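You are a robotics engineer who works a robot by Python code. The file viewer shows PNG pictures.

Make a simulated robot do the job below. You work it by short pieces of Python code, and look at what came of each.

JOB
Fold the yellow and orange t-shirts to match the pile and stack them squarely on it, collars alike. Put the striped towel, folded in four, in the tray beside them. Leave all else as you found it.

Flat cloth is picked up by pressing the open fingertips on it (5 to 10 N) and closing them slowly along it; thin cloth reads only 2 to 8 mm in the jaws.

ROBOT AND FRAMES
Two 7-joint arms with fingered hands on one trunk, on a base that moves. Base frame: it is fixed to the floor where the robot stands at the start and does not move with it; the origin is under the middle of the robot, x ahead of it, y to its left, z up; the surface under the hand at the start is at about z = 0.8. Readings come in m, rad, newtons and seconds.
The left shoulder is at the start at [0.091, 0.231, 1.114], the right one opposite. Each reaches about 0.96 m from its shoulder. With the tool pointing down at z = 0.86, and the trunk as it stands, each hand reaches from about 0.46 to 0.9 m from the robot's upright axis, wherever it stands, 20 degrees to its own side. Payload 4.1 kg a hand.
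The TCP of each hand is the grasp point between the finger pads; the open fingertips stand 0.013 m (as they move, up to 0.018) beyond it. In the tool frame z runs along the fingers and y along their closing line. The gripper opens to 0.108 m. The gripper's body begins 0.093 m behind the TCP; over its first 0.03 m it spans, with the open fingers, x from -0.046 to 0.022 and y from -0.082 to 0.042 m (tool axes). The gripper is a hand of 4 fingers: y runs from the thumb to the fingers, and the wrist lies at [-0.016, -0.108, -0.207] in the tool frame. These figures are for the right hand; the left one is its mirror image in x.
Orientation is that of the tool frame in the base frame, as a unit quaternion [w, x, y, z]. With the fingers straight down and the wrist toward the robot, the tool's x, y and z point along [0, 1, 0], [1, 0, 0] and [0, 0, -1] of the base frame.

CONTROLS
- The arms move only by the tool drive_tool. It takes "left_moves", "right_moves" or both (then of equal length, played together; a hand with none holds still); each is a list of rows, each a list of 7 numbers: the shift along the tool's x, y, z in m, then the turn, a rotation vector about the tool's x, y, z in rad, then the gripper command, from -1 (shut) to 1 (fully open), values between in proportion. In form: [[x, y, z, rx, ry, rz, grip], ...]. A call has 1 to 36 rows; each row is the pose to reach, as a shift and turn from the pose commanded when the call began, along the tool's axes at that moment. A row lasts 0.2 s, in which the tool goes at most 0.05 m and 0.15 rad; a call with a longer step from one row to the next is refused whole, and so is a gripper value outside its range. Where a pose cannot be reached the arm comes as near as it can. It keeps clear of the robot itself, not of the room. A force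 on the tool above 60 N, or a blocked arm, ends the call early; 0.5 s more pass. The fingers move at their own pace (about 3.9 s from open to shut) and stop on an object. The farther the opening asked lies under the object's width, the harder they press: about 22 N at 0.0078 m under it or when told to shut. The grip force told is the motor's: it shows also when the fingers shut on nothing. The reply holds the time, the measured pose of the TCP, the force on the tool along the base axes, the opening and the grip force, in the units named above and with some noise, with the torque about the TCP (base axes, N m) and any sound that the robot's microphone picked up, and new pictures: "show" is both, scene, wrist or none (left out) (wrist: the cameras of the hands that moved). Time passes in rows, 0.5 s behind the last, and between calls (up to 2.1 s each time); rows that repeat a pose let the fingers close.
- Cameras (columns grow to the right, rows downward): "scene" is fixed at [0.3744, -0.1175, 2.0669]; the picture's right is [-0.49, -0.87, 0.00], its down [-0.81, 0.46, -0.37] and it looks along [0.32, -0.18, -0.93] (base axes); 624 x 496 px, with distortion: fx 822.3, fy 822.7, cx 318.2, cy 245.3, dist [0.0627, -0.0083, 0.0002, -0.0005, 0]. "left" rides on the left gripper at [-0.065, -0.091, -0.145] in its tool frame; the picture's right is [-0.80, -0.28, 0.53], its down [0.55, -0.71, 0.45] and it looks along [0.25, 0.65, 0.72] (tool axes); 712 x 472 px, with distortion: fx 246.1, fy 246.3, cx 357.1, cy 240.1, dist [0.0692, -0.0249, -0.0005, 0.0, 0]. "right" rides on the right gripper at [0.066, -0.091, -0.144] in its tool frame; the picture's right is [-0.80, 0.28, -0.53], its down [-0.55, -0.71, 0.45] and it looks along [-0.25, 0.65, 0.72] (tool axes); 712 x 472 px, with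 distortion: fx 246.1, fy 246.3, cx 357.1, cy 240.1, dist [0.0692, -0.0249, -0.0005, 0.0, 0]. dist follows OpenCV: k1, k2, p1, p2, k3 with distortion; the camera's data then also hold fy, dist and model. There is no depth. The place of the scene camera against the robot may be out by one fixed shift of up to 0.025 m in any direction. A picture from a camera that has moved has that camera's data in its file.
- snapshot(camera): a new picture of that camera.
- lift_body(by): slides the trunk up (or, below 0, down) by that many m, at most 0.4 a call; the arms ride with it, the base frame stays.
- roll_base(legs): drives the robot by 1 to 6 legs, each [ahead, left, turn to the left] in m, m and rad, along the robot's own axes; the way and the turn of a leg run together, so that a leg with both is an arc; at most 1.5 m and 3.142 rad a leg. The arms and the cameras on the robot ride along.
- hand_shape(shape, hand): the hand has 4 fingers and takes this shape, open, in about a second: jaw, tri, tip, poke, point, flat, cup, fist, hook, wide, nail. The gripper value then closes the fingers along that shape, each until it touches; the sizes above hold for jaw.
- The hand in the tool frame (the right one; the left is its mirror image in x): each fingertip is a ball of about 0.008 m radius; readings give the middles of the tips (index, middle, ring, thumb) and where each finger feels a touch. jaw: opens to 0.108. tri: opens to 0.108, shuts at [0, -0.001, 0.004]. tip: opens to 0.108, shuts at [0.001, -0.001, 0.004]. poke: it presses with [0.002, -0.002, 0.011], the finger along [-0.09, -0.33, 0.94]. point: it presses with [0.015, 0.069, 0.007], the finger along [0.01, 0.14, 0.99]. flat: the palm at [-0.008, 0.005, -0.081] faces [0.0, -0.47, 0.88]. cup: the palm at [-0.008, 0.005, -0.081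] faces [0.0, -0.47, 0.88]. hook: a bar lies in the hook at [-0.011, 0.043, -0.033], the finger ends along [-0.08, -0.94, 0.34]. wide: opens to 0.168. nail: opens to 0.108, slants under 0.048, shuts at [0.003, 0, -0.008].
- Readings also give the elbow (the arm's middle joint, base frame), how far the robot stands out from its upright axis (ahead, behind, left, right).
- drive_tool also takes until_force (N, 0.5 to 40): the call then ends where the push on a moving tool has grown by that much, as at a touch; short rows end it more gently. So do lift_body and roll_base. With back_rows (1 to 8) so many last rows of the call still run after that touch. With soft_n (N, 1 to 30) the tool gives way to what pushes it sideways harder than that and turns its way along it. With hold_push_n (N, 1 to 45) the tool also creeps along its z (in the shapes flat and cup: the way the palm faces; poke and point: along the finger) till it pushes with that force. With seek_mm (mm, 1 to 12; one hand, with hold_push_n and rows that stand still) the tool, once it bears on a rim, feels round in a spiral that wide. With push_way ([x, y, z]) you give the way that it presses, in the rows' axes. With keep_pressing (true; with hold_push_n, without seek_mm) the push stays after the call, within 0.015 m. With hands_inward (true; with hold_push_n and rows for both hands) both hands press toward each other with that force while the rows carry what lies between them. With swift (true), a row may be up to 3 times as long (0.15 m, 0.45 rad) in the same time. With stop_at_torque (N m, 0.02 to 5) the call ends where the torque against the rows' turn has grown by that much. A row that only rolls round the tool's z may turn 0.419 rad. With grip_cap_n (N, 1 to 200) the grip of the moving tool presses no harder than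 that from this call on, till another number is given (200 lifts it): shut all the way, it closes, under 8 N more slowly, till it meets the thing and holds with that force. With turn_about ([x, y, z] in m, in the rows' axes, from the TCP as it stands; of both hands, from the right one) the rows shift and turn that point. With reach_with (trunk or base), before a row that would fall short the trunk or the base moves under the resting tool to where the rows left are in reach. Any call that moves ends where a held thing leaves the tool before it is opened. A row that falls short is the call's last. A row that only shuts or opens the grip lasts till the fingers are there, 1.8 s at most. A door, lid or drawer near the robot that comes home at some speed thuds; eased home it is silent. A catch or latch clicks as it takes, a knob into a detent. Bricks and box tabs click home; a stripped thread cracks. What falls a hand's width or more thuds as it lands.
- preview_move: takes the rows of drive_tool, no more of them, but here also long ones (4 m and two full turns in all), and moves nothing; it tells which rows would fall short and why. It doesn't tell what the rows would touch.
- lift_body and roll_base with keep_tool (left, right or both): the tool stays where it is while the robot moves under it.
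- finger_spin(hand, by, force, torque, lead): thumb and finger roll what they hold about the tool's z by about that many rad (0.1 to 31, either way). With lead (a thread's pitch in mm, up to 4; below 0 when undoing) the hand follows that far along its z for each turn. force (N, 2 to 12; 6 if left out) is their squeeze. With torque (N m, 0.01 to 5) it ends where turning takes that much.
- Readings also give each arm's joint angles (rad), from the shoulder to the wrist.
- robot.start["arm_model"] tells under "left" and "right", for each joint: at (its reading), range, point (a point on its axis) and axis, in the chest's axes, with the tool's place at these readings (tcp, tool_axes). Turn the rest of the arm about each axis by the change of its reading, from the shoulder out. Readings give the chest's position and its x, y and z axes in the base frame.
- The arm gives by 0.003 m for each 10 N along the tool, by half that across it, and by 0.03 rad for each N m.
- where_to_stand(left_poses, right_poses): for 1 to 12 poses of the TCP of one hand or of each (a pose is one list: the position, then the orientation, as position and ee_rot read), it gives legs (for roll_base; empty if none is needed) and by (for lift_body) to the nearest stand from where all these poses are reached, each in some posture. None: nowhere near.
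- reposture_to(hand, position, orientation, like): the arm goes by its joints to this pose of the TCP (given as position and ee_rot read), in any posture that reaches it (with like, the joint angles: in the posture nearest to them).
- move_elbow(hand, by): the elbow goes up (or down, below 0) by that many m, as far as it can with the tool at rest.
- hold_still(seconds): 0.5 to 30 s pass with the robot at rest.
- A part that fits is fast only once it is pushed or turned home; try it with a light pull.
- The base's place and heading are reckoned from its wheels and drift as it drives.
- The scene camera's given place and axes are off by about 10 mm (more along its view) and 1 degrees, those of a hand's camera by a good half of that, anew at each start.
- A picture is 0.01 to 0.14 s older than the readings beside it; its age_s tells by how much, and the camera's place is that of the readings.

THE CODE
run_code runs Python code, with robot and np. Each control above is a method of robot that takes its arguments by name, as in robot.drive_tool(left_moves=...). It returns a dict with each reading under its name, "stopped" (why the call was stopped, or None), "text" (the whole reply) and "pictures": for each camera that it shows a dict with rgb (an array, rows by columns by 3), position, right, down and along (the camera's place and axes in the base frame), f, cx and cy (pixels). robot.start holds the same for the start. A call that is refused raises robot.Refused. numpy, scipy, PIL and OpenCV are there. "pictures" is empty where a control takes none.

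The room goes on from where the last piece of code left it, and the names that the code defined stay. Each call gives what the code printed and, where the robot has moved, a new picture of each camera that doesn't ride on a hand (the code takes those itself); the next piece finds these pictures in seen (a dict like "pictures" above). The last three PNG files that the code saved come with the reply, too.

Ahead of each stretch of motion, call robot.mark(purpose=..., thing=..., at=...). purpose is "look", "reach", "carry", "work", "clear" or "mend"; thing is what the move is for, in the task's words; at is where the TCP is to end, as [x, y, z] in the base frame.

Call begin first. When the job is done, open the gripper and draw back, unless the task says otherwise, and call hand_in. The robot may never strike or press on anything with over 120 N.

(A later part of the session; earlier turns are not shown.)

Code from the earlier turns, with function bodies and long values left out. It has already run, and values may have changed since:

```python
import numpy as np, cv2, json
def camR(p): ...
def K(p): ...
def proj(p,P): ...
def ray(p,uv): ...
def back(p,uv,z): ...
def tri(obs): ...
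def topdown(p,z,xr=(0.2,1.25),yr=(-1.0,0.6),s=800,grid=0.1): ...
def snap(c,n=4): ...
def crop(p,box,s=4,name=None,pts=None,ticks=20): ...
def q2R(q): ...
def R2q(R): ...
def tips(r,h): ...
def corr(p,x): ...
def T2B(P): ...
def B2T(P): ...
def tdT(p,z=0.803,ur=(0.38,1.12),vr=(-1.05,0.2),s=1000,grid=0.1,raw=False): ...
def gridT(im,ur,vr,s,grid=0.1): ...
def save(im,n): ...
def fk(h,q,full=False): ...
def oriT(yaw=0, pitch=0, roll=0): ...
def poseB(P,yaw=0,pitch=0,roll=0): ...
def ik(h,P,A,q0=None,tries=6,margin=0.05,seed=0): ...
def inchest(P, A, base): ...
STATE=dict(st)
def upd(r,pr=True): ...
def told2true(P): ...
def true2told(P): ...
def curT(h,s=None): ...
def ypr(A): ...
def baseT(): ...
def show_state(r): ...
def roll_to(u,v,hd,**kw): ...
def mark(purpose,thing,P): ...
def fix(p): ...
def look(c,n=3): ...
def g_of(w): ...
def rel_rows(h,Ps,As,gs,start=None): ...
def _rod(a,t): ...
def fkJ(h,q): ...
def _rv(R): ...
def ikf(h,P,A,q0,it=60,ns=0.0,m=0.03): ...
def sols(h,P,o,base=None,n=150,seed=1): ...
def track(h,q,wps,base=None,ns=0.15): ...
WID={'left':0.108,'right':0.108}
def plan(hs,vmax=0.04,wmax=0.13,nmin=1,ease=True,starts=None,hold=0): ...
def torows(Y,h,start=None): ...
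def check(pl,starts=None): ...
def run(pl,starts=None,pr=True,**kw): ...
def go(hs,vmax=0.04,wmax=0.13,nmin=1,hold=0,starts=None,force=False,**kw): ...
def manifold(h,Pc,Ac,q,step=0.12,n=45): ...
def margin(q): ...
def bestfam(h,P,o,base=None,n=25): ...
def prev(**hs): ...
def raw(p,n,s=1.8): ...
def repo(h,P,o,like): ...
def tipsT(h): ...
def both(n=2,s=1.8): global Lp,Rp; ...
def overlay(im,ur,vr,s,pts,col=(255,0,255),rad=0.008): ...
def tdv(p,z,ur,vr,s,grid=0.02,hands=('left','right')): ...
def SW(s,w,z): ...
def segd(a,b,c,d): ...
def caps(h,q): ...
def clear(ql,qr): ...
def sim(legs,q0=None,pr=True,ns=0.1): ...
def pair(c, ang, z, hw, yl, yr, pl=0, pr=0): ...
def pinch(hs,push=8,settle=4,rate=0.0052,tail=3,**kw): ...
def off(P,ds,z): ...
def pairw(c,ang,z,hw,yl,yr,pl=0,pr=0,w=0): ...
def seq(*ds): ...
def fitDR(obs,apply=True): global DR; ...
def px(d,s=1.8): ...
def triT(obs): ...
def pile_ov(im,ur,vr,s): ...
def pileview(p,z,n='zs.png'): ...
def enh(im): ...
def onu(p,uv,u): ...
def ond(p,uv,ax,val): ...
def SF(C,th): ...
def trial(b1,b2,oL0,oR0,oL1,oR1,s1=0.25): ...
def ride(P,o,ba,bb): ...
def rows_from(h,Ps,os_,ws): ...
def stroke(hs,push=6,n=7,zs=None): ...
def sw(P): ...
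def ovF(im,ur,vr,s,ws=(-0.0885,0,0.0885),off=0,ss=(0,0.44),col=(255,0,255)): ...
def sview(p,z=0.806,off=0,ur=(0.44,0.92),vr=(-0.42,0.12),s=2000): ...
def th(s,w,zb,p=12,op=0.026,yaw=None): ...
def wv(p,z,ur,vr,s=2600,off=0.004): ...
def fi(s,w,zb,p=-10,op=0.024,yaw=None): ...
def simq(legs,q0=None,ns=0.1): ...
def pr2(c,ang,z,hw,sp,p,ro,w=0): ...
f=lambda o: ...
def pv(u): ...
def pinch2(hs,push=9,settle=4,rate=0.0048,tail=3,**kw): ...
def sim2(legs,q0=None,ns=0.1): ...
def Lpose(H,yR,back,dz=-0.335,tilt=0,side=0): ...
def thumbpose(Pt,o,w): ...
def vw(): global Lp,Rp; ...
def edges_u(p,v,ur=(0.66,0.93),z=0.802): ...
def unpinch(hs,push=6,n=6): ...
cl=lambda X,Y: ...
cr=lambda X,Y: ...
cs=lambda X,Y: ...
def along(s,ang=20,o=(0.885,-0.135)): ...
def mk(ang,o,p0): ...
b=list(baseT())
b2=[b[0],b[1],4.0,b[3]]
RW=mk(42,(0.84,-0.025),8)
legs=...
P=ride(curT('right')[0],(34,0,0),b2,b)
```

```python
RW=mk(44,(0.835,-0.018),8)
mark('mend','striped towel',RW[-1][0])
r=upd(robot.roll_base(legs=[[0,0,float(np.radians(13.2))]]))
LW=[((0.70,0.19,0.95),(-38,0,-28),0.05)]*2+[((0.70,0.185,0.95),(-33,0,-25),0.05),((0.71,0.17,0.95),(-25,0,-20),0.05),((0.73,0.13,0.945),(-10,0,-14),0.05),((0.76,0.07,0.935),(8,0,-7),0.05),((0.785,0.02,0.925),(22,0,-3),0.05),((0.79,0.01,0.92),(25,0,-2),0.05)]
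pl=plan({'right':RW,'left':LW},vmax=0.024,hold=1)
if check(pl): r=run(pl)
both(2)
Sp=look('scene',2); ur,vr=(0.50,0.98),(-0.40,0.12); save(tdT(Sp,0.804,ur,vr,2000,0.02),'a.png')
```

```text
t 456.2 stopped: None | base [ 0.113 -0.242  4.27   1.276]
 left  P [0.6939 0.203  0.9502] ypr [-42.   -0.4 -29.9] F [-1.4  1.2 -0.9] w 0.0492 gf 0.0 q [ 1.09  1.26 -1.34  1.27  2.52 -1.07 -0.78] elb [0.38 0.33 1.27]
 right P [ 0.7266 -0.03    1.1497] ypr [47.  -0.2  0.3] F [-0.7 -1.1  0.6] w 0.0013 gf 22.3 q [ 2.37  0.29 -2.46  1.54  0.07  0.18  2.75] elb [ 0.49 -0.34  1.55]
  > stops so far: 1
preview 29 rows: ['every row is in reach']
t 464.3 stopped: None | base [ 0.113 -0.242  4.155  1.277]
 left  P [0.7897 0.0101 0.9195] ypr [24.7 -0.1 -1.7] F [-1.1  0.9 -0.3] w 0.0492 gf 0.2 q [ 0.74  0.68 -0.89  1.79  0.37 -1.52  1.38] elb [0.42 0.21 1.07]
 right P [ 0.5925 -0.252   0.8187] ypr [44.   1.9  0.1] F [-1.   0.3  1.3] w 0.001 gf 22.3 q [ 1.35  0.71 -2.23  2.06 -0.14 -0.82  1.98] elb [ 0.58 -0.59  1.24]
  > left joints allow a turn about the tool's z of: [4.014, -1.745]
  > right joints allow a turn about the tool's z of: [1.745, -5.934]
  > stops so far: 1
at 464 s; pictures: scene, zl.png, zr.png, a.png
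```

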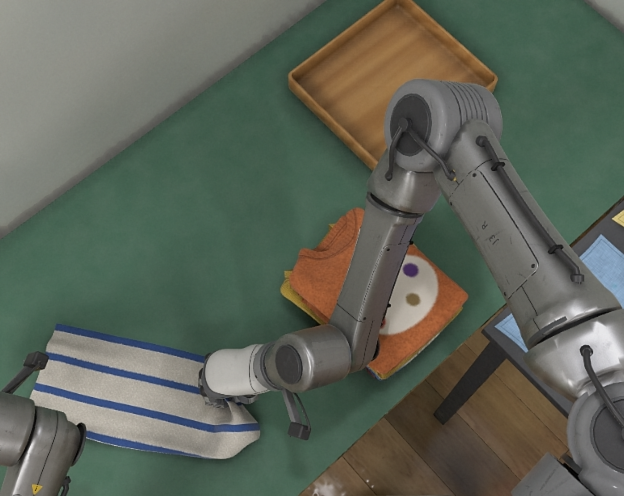

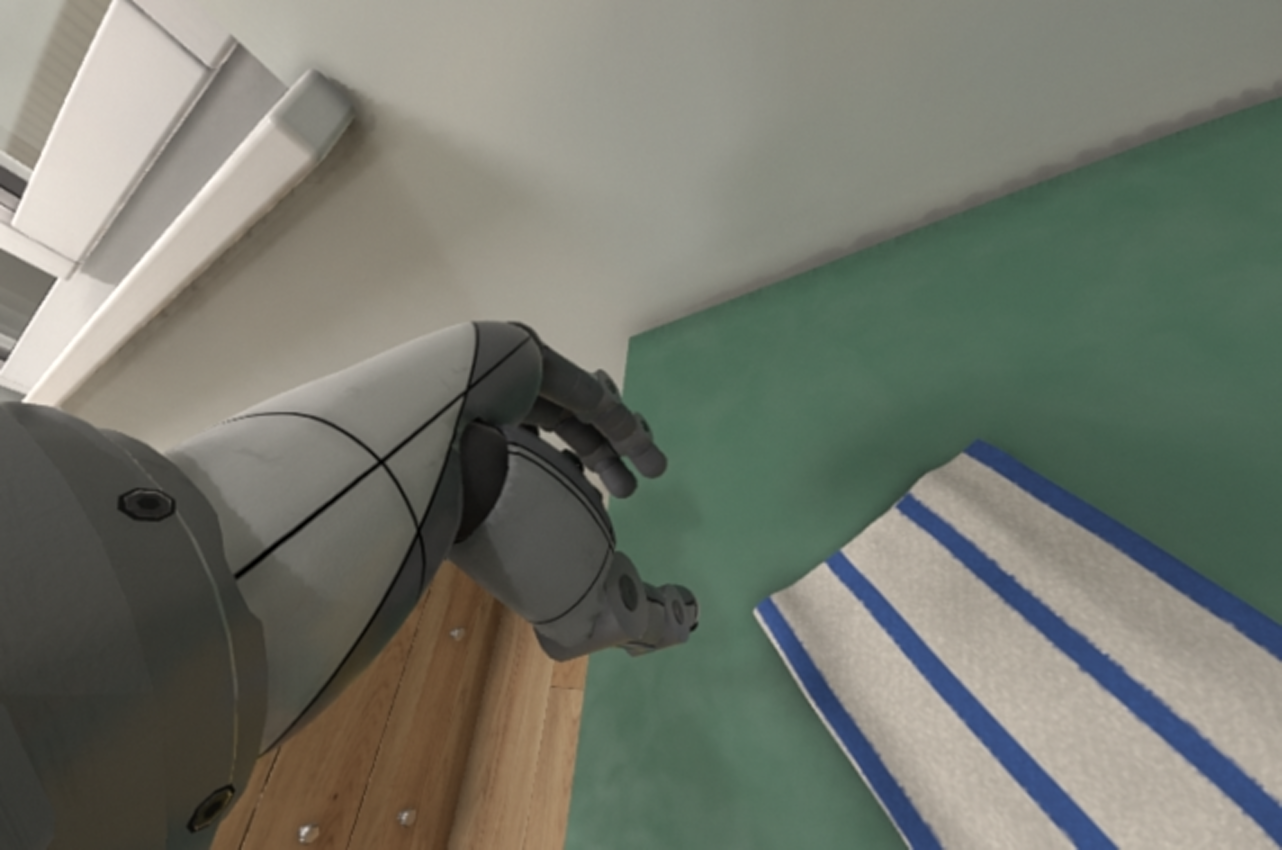

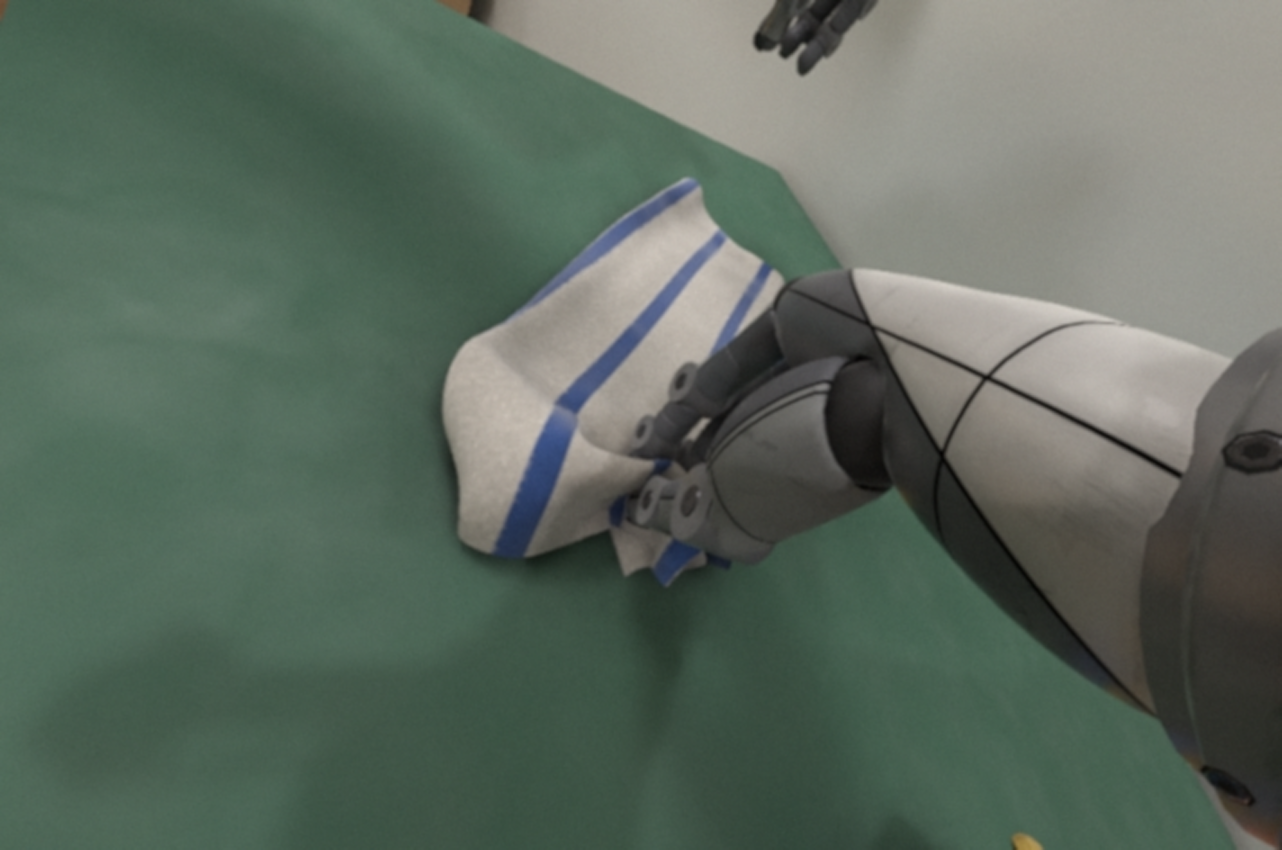

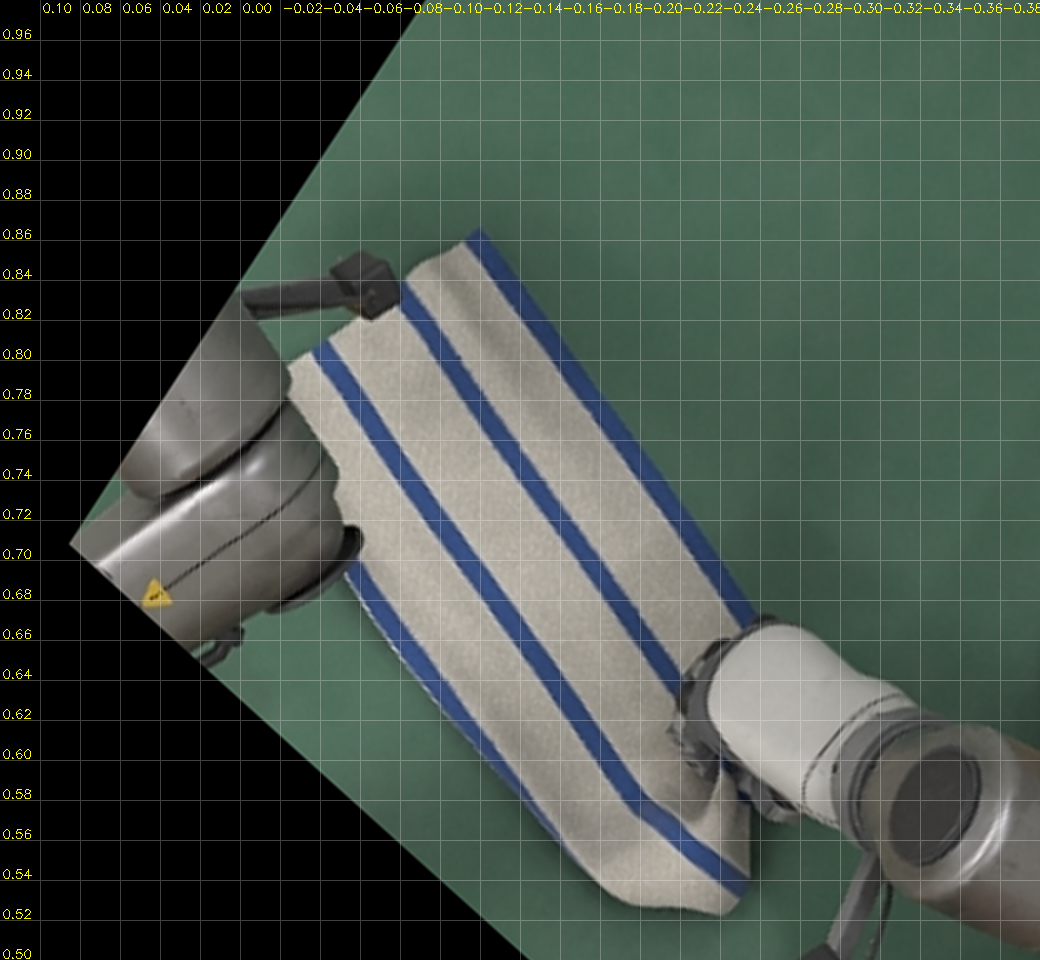

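```python
Lp=look('left',5); Sp=look('scene',4)
def TF(O,ang):
    a=np.radians(ang); e=np.array([np.cos(a),np.sin(a),0]); n=np.array([-np.sin(a),np.cos(a),0])
    return lambda s,w,z: np.r_[O[0],O[1],0]+np.multiply.outer(s,e)+np.multiply.outer(w,n)+np.multiply.outer(z+0*np.asarray(s,float),[0,0,1])
def toSW(P,O,ang):
    a=np.radians(ang); d=np.asarray(P)[...,:2]-np.array(O[:2]); return np.stack([d@[np.cos(a),np.sin(a)],d@[-np.sin(a),np.cos(a)]],-1)
def tview(p,O,ang,sr,wr,z=0.804,sc=4000,g=0.02,hands=(),gam=1):
    F_=TF(O,ang); ss=np.arange(sr[1],sr[0],-1/sc); ws=np.arange(wr[1],wr[0],-1/sc); S_,W_=np.meshgrid(ss,ws,indexing='ij')
    q=proj(p,T2B(F_(S_.ravel(),W_.ravel(),z))).astype(np.float32)
    im=cv2.remap(p['rgb'],q[:,0].reshape(S_.shape),q[:,1].reshape(S_.shape),cv2.INTER_CUBIC); im=np.ascontiguousarray(np.clip((im/255.)**gam*255,0,255).astype(np.uint8))
    ov=im.copy()
    for s in np.arange(np.ceil(sr[0]/g)*g,sr[1],g):
        y=int((sr[1]-s)*sc); cv2.line(ov,(0,y),(im.shape[1],y),(255,255,255),1); cv2.putText(im,'%.2f'%s,(2,y-2),0,0.45,(255,255,0),1); cv2.putText(ov,'%.2f'%s,(2,y-2),0,0.45,(255,255,0),1)
    for w in np.arange(np.ceil(wr[0]/g)*g,wr[1],g):
        x=int((wr[1]-w)*sc); cv2.line(ov,(x,0),(x,im.shape[0]),(255,255,255),1); cv2.putText(im,'%.2f'%w,(x+2,14),0,0.45,(255,255,0),1); cv2.putText(ov,'%.2f'%w,(x+2,14),0,0.45,(255,255,0),1)
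    im=cv2.addWeighted(im,0.75,ov,0.25,0)
    for h in hands:
        for s,w in toSW(tipsT(h),O,ang): cv2.circle(im,(int((wr[1]-w)*sc),int((sr[1]-s)*sc)),int(0.008*sc),(255,0,255),1)
    return im
OB=ond(Lp,(979/1.8-.5,439/1.8-.5),2,0.802); P2=ond(Lp,(1280/1.8-.5,630/1.8-.5),2,0.802); print(OB,P2,np.degrees(np.arctan2(*(OB-P2)[1::-1])))
ANG=35.5
save(tview(Lp,OB,ANG,(-0.16,0.03),(-0.03,0.19),sc=5000),'a.png'); crop(Lp,(410,230,600,380),6,'b.png'); save(tview(Sp,OB,ANG,(-0.40,0.03),(-0.03,0.19),sc=2400),'c.png')
```

```text
[ 0.8667 -0.1175  0.802 ] [ 0.7726 -0.1849  0.802 ] 35.612483929409585
at 464 s; pictures: a.png, b.png, c.png
```

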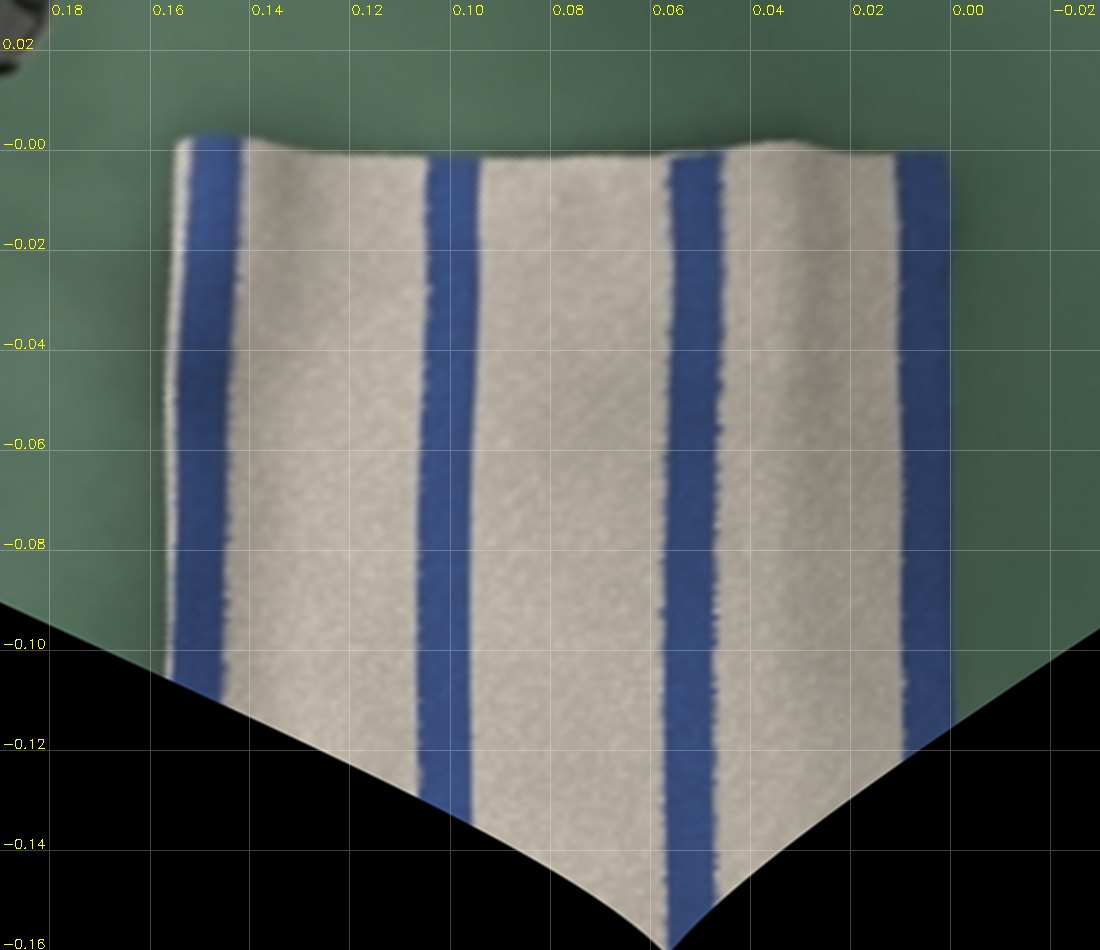

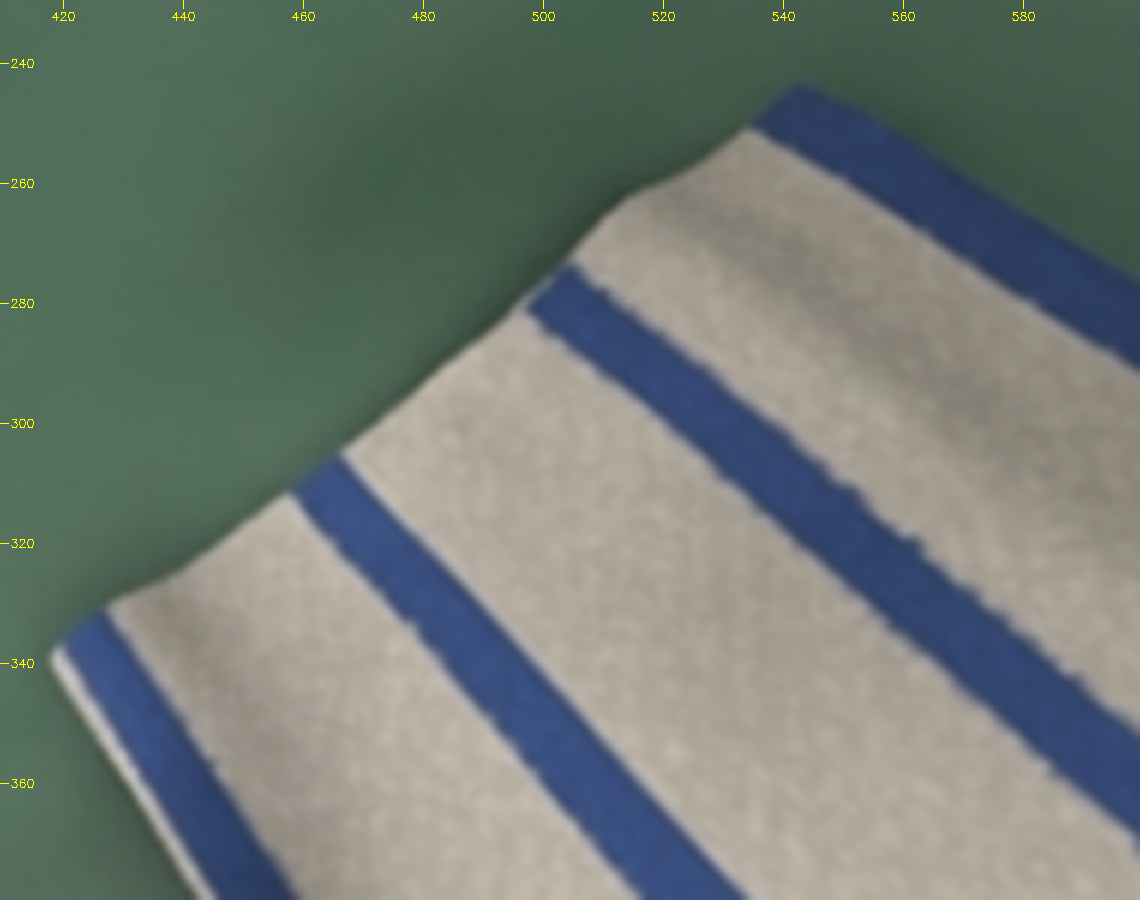

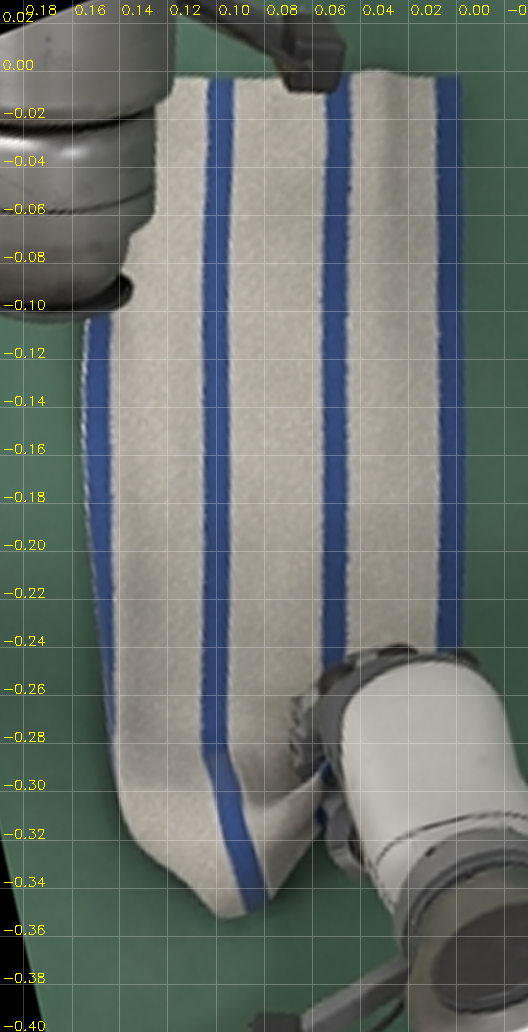

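```python
F_=TF(OB,ANG)
G0=F_(-0.042,0.012,0.836)
mark('mend','striped towel',F_(-0.042,0.012,0.813))
r=upd(robot.hand_shape(shape='tip',hand='left')); WID['left']=0.108
print(STATE['left_fingertips'])
r=go({'left':[(F_(-0.025,0.06,0.885),(31,0,0),0.072),(G0,(ANG,0,0),0.048)]},vmax=0.025,hold=2)
print(STATE['left_fingertips'],np.round(toSW(tipsT('left'),OB,ANG),4),tipsT('left')[:,2])
Lp=look('left',4); Rp=look('right',2)
save(tview(Lp,OB,ANG,(-0.13,0.03),(-0.03,0.12),z=0.802,sc=5000,hands=('left',)),'a.png'); raw(Lp,'zl.png')
```

```text
t 465.2 stopped: None | base [ 0.113 -0.242  4.27   1.277]
 left  P [0.7896 0.01   0.9196] ypr [24.7 -0.1 -1.7] F [-1.1  0.9 -0.3] w 0.1049 gf 0.1 q [ 0.74  0.68 -0.89  1.79  0.37 -1.52  1.38] elb [0.42 0.21 1.07]
 right P [ 0.5925 -0.2521  0.8187] ypr [44.   2.   0.1] F [-0.9  0.3  1.4] w 0.001 gf 21.9 q [ 1.35  0.71 -2.23  2.06 -0.14 -0.82  1.98] elb [ 0.58 -0.59  1.24]
  > stops so far: 1
[[0.0001, 0.061, 0.0035], [0.01, -0.0037, -0.0466], [0.027, -0.0081, -0.0564], [0.0069, -0.0612, 0.0022]]
preview 13 rows: ['every row is in reach']
t 469.1 stopped: None | base [ 0.113 -0.242  4.27   1.276]
 left  P [ 0.8263 -0.1327  0.8373] ypr [35.9 -0.1 -0.4] F [-0.9  0.1 -0.1] w 0.0488 gf 0.0 q [ 0.86  0.27 -1.05  1.31  0.22 -1.55  1.64] elb [0.47 0.06 1.04]
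 right P [ 0.592  -0.2526  0.8189] ypr [44.   2.   0.2] F [-0.9 -1.1  1.4] w 0.001 gf 21.9 q [ 1.35  0.71 -2.23  2.06 -0.14 -0.82  1.98] elb [ 0.58 -0.59  1.24]
  > left_mean force: [-0.84, 0.13, -0.14]
  > right_mean force: [-0.98, -1.22, 1.34]
  > left joints allow a turn about the tool's z of: [2.443, -1.047]
  > stops so far: 1
[[0.0001, 0.0321, 0.0045], [0.01, -0.0049, -0.0507], [0.0276, -0.0076, -0.0597], [0.0025, -0.0319, 0.0029]] [[-0.0096  0.0114]
 [-0.0466  0.0214]
 [-0.0494  0.039 ]
 [-0.0736  0.0133]] [0.8327 0.8879 0.8968 0.8344]
at 469 s; pictures: scene, a.png, zl.png
```

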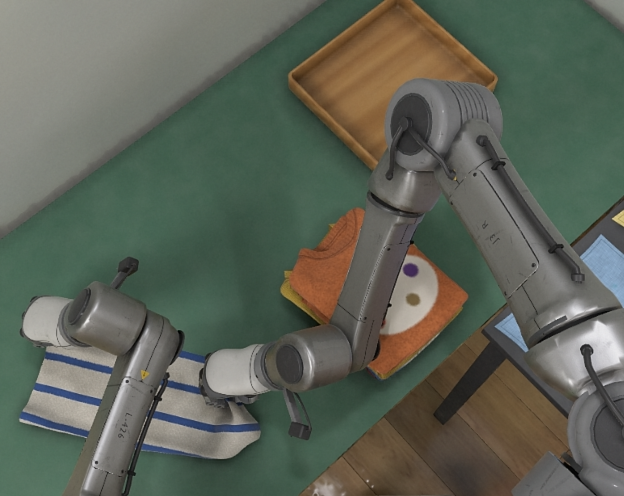

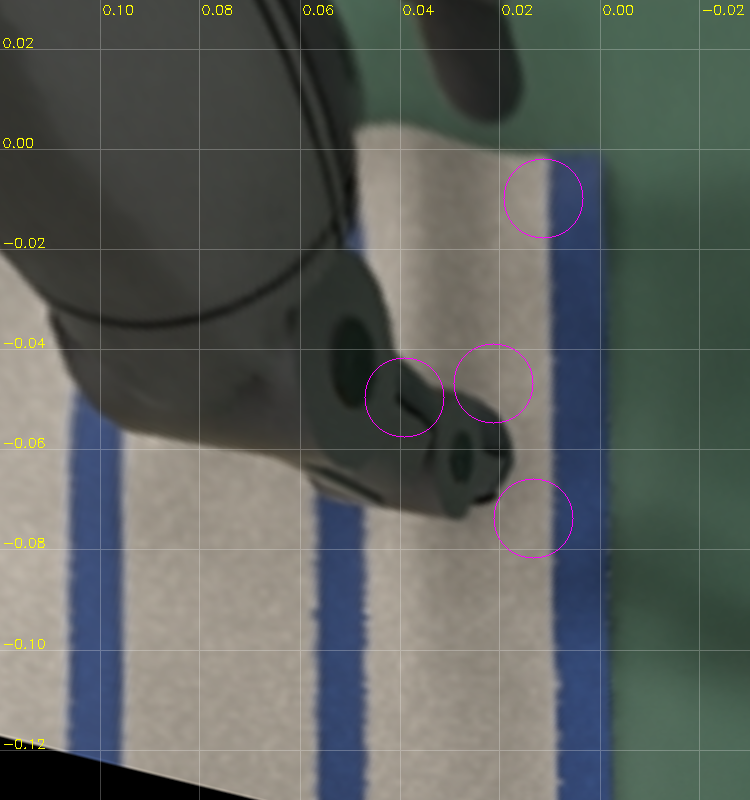

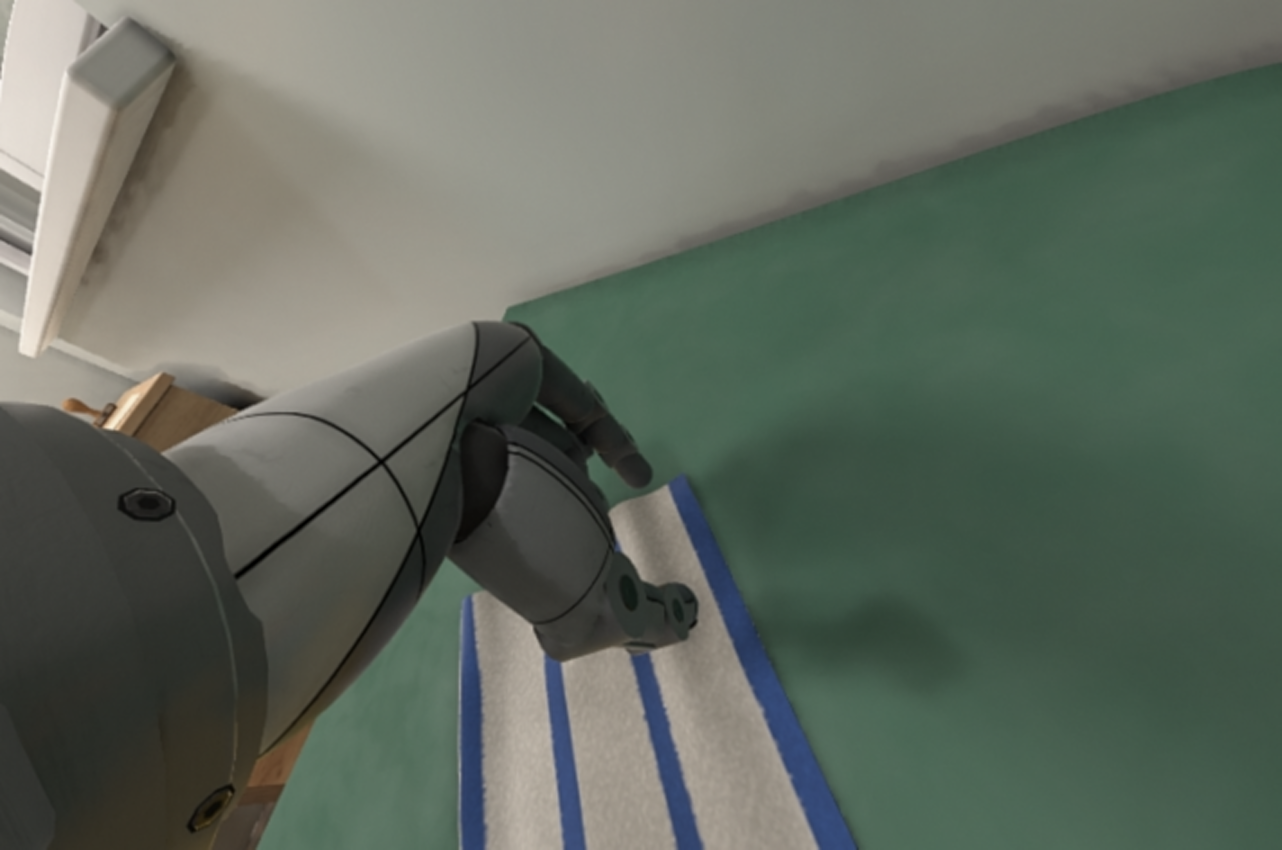

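```python
print(curT('left'), curT('right'), WID)
```

```text
(array([ 0.8263, -0.1327,  0.8373]), array([[-0.5866,  0.8098,  0.0028],
       [ 0.8098,  0.5866, -0.0066],
       [-0.007 , -0.0016, -1.    ]])) (array([ 0.592 , -0.2526,  0.8189]), array([[-0.6947,  0.7189,  0.0219],
       [ 0.7192,  0.6942,  0.0267],
       [ 0.0039,  0.0343, -0.9994]])) {'left': np.float64(0.048), 'right': np.float64(0.0)}
at 469 s; pictures: none, as the robot has not moved
```

```python
Sp=look('scene',3); raw(Sp,'zs.png',2)
both(2)
OB=(0.8667,-0.1175); ANG=35.5; F_=TF(OB,ANG)
im=tview(Lp,OB,ANG,(-0.16,0.05),(-0.08,0.2),z=0.804,sc=3500,hands=('left',)); save(im,'zl.png')
im=tview(Sp,OB,ANG,(-0.45,0.06),(-0.12,0.25),z=0.804,sc=2000,hands=('left','right')); save(im,'zr.png')
```

```text
at 469 s; pictures: zs.png, zl.png, zr.png
```

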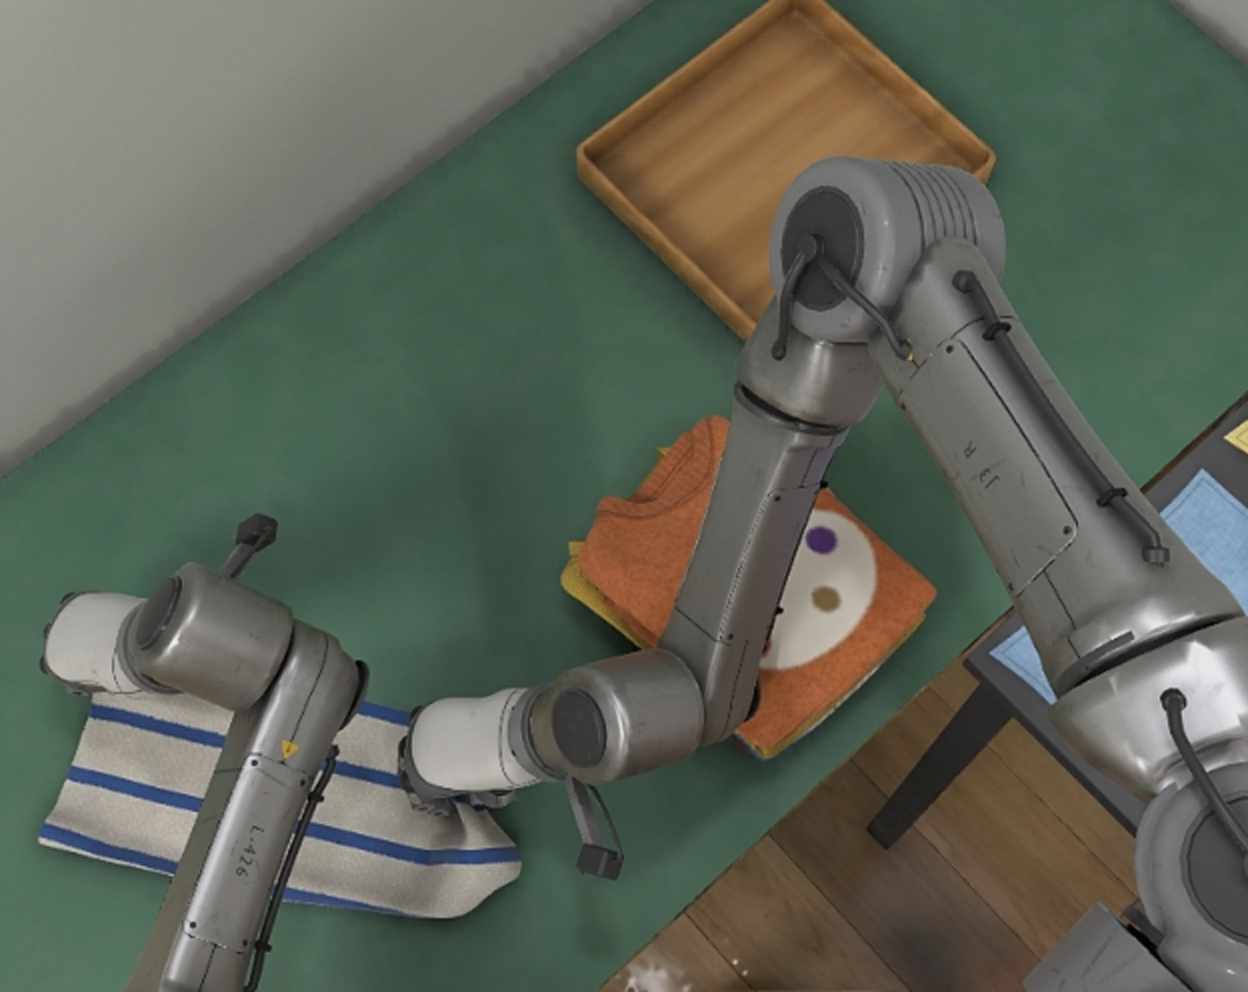

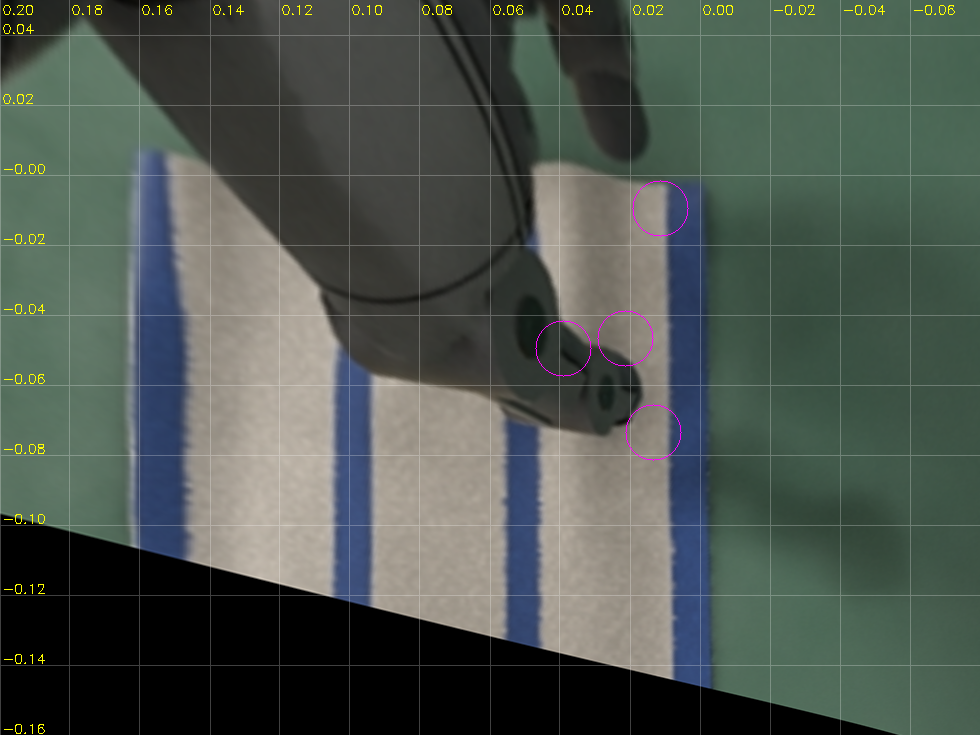

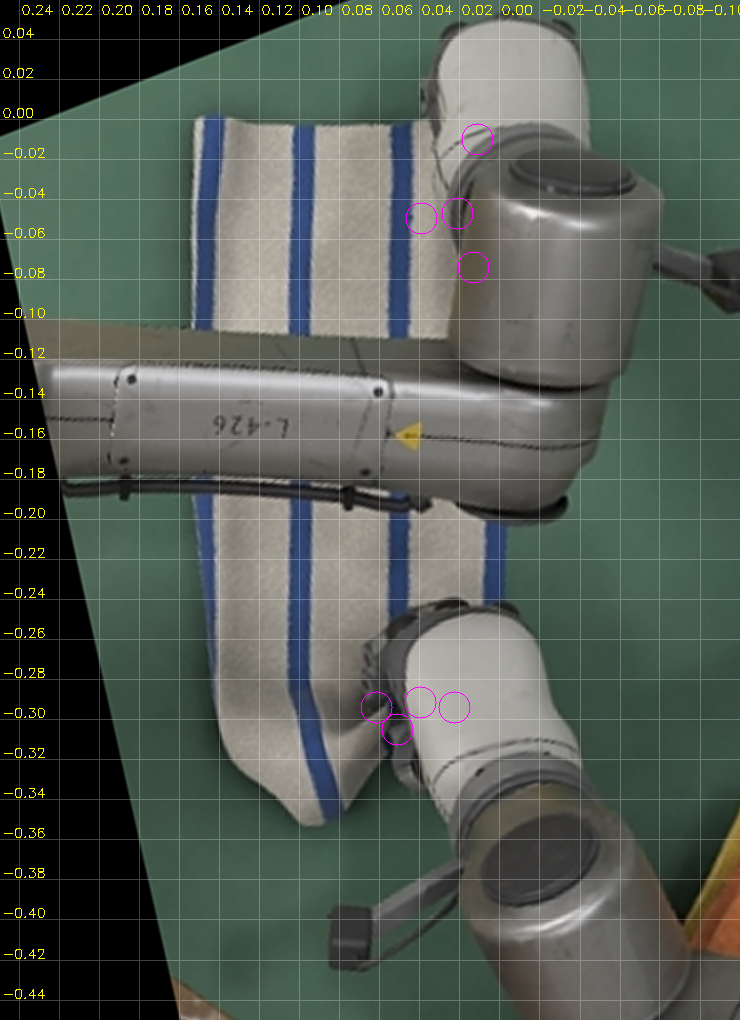

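```python
print(np.round(toSW(tipsT('left'),OB,ANG),4), tipsT('left')[:,2])
P=curT('left')[0]
mark('reach','striped towel (top far corner)',P+[ -0.018,-0.013,-0.024])
r=pinch2({'left':([0,0,-0.0235],-1,1.0)},push=8,settle=4,rate=0.0048)
print(r['text'][:900])
both(2)
im=tview(Lp,OB,ANG,(-0.16,0.05),(-0.08,0.2),z=0.804,sc=3500,hands=('left',)); save(im,'zr.png')
```

```text
[[-0.0096  0.0114]
 [-0.0466  0.0214]
 [-0.0494  0.039 ]
 [-0.0736  0.0133]] [0.8327 0.8879 0.8968 0.8344]
t 473.8 stopped: None | base [ 0.113 -0.242  4.155  1.276]
 left  P [ 0.8094 -0.1455  0.8118] ypr [35.7  1.3 -0.2] F [0.8 0.9 8.8] w 0.0089 gf 22.5 q [ 0.81  0.24 -1.08  1.3   0.15 -1.54  1.68] elb [0.46 0.05 1.03]
 right P [ 0.5917 -0.2527  0.8192] ypr [44.   2.   0.1] F [0.  0.3 1.3] w 0.001 gf 21.6 q [ 1.35  0.71 -2.23  2.06 -0.14 -0.82  1.98] elb [ 0.58 -0.59  1.24]
  > left_mean force: [0.79, 0.59, 8.41]
  > right_mean force: [-0.03, 0.38, 1.48]
  > left joints allow a turn about the tool's z of: [1.571, -1.047]
  > stops so far: 1
t: 473.8
left_position: [0.8168, 0.0385, 0.8118]
left_ee_rot: [0.006, 0.354, 0.935, 0.01]
left_ft_force: [0.8, 0.9, 8.8]
left_mean force: [0.79, 0.59, 8.41]
left_wrist_torque: [0.13, -0.2, -0.11]
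left_gripper_width: 0.0089
left_finger_force: 22.5
left_shape: tip
left_fingertips: [[-0.0019, 0.0042, 0.0022], [0.0101, -0.0013, -0.0629], [0.0276, -0.0046, -0.0709], [-0.0021, -0.0061, 0.0009]]
left_joint angles: [0.81, 0.236, -1.08, 1.295, 0.152, -1.536, 1.676]
left_elbow: [0.439, 0.146, 1.028]
right_position: [0.6284, -0.1145, 0.8192]
right_ee_rot: [0.004, 0.285, 0.958, 0.017]
right_ft_force: [0.0, 0.3, 1.3]
right_mean force: [-0.03, 0.38, 1.48]
right_wrist_torque: [-0.04, 0.14, -0.02]
right_gripper_width: 0.001
right_finger_force: 21.6
right_shape: jaw
right_fingertips: [[0.0107, 0.0099, 0.0038], [-0.0111, 0.0089, 0.0036], [-0.0271, 0.0038, 0.0004], [0.002, -0.0023, 0.0025]]
right_joint ang
at 474 s; pictures: scene, zl.png, zr.png
```

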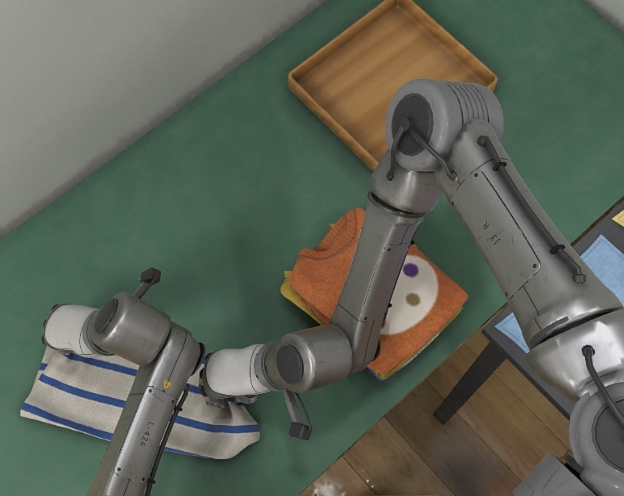

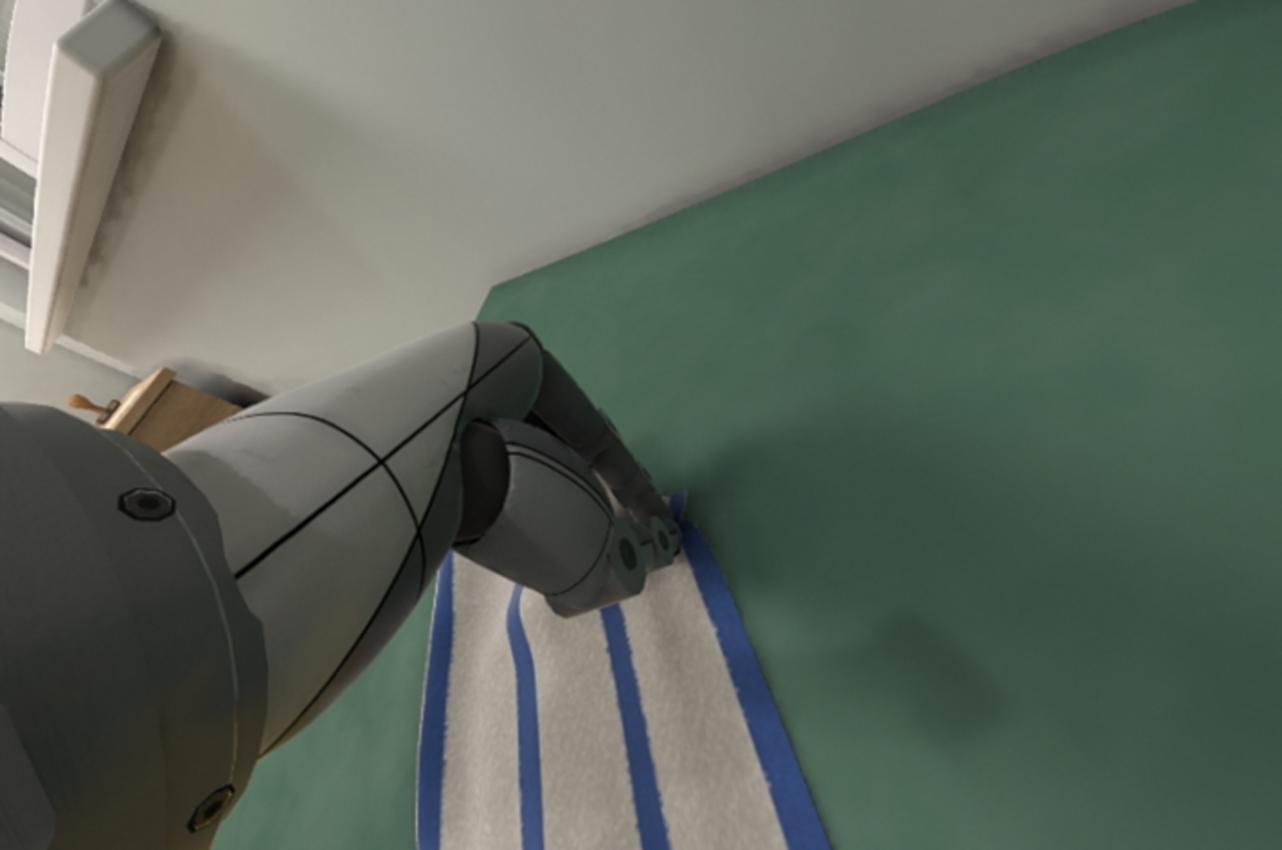

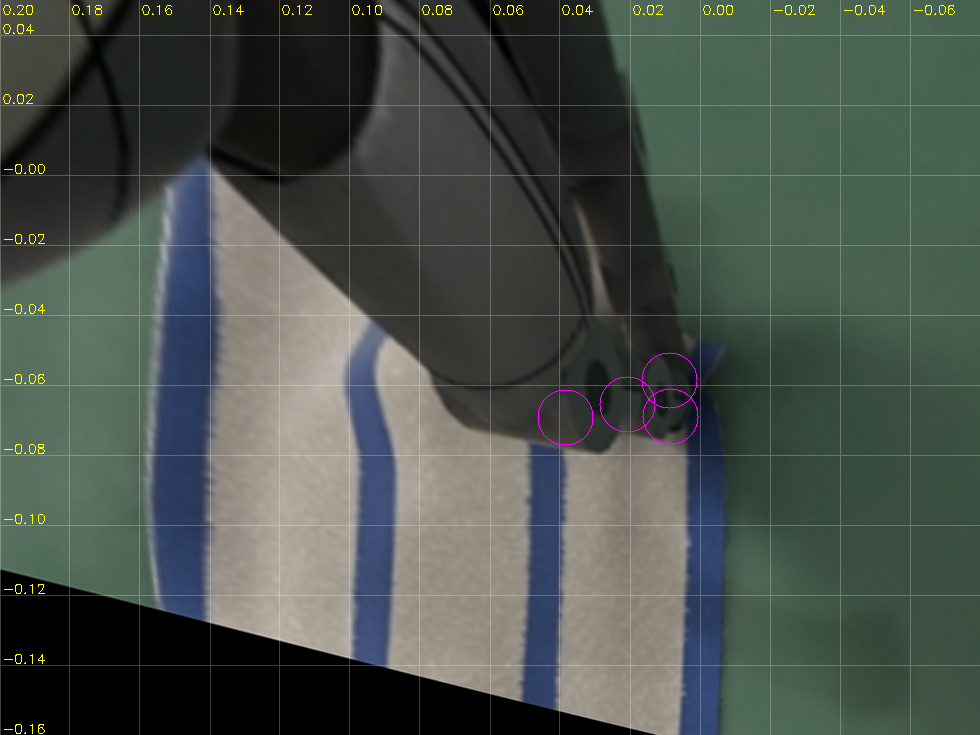

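```python
P=curT('left')[0]; sw=toSW(P,OB,ANG); print(sw)
Pt=F_(sw[0]+0.002,sw[1]+0.010,0.845)
mark('work','striped towel (even up the far corners)',F_(sw[0],sw[1]+0.033,0.82))
r=go({'left':[(Pt,(35.7,1.3,0),0)]},vmax=0.012,nmin=4)
both(2)
Sp=look('scene',3)
im=tview(Lp,OB,ANG,(-0.2,0.05),(-0.08,0.2),z=0.804,sc=3500,hands=('left',)); save(im,'zs.png')
```

```text
[-0.0629  0.0105]
preview 4 rows: ['every row is in reach']
t 475.0 stopped: stopped in row 4 (left hand): the held thing left the tool; the commanded pose is now the measured one | base [ 0.113 -0.242  4.155  1.276]
 left  P [ 0.8046 -0.1351  0.8398] ypr [35.8  1.1 -0.1] F [-1.4  0.2 -1.1] w 0.001 gf 0.1 q [ 0.81  0.27 -1.04  1.4   0.16 -1.61  1.64] elb [0.46 0.06 1.03]
 right P [ 0.5921 -0.2526  0.819 ] ypr [44.   2.   0.2] F [-0.9 -0.9  2. ] w 0.001 gf 22.0 q [ 1.35  0.71 -2.23  2.06 -0.14 -0.82  1.98] elb [ 0.58 -0.59  1.24]
  > left joints allow a turn about the tool's z of: [2.618, -1.222]
  > stops so far: 1
  > stopped in row 4 (left hand): the held thing left the tool; the commanded pose is now the measured one
at 475 s; pictures: scene, zl.png, zr.png, zs.png
```

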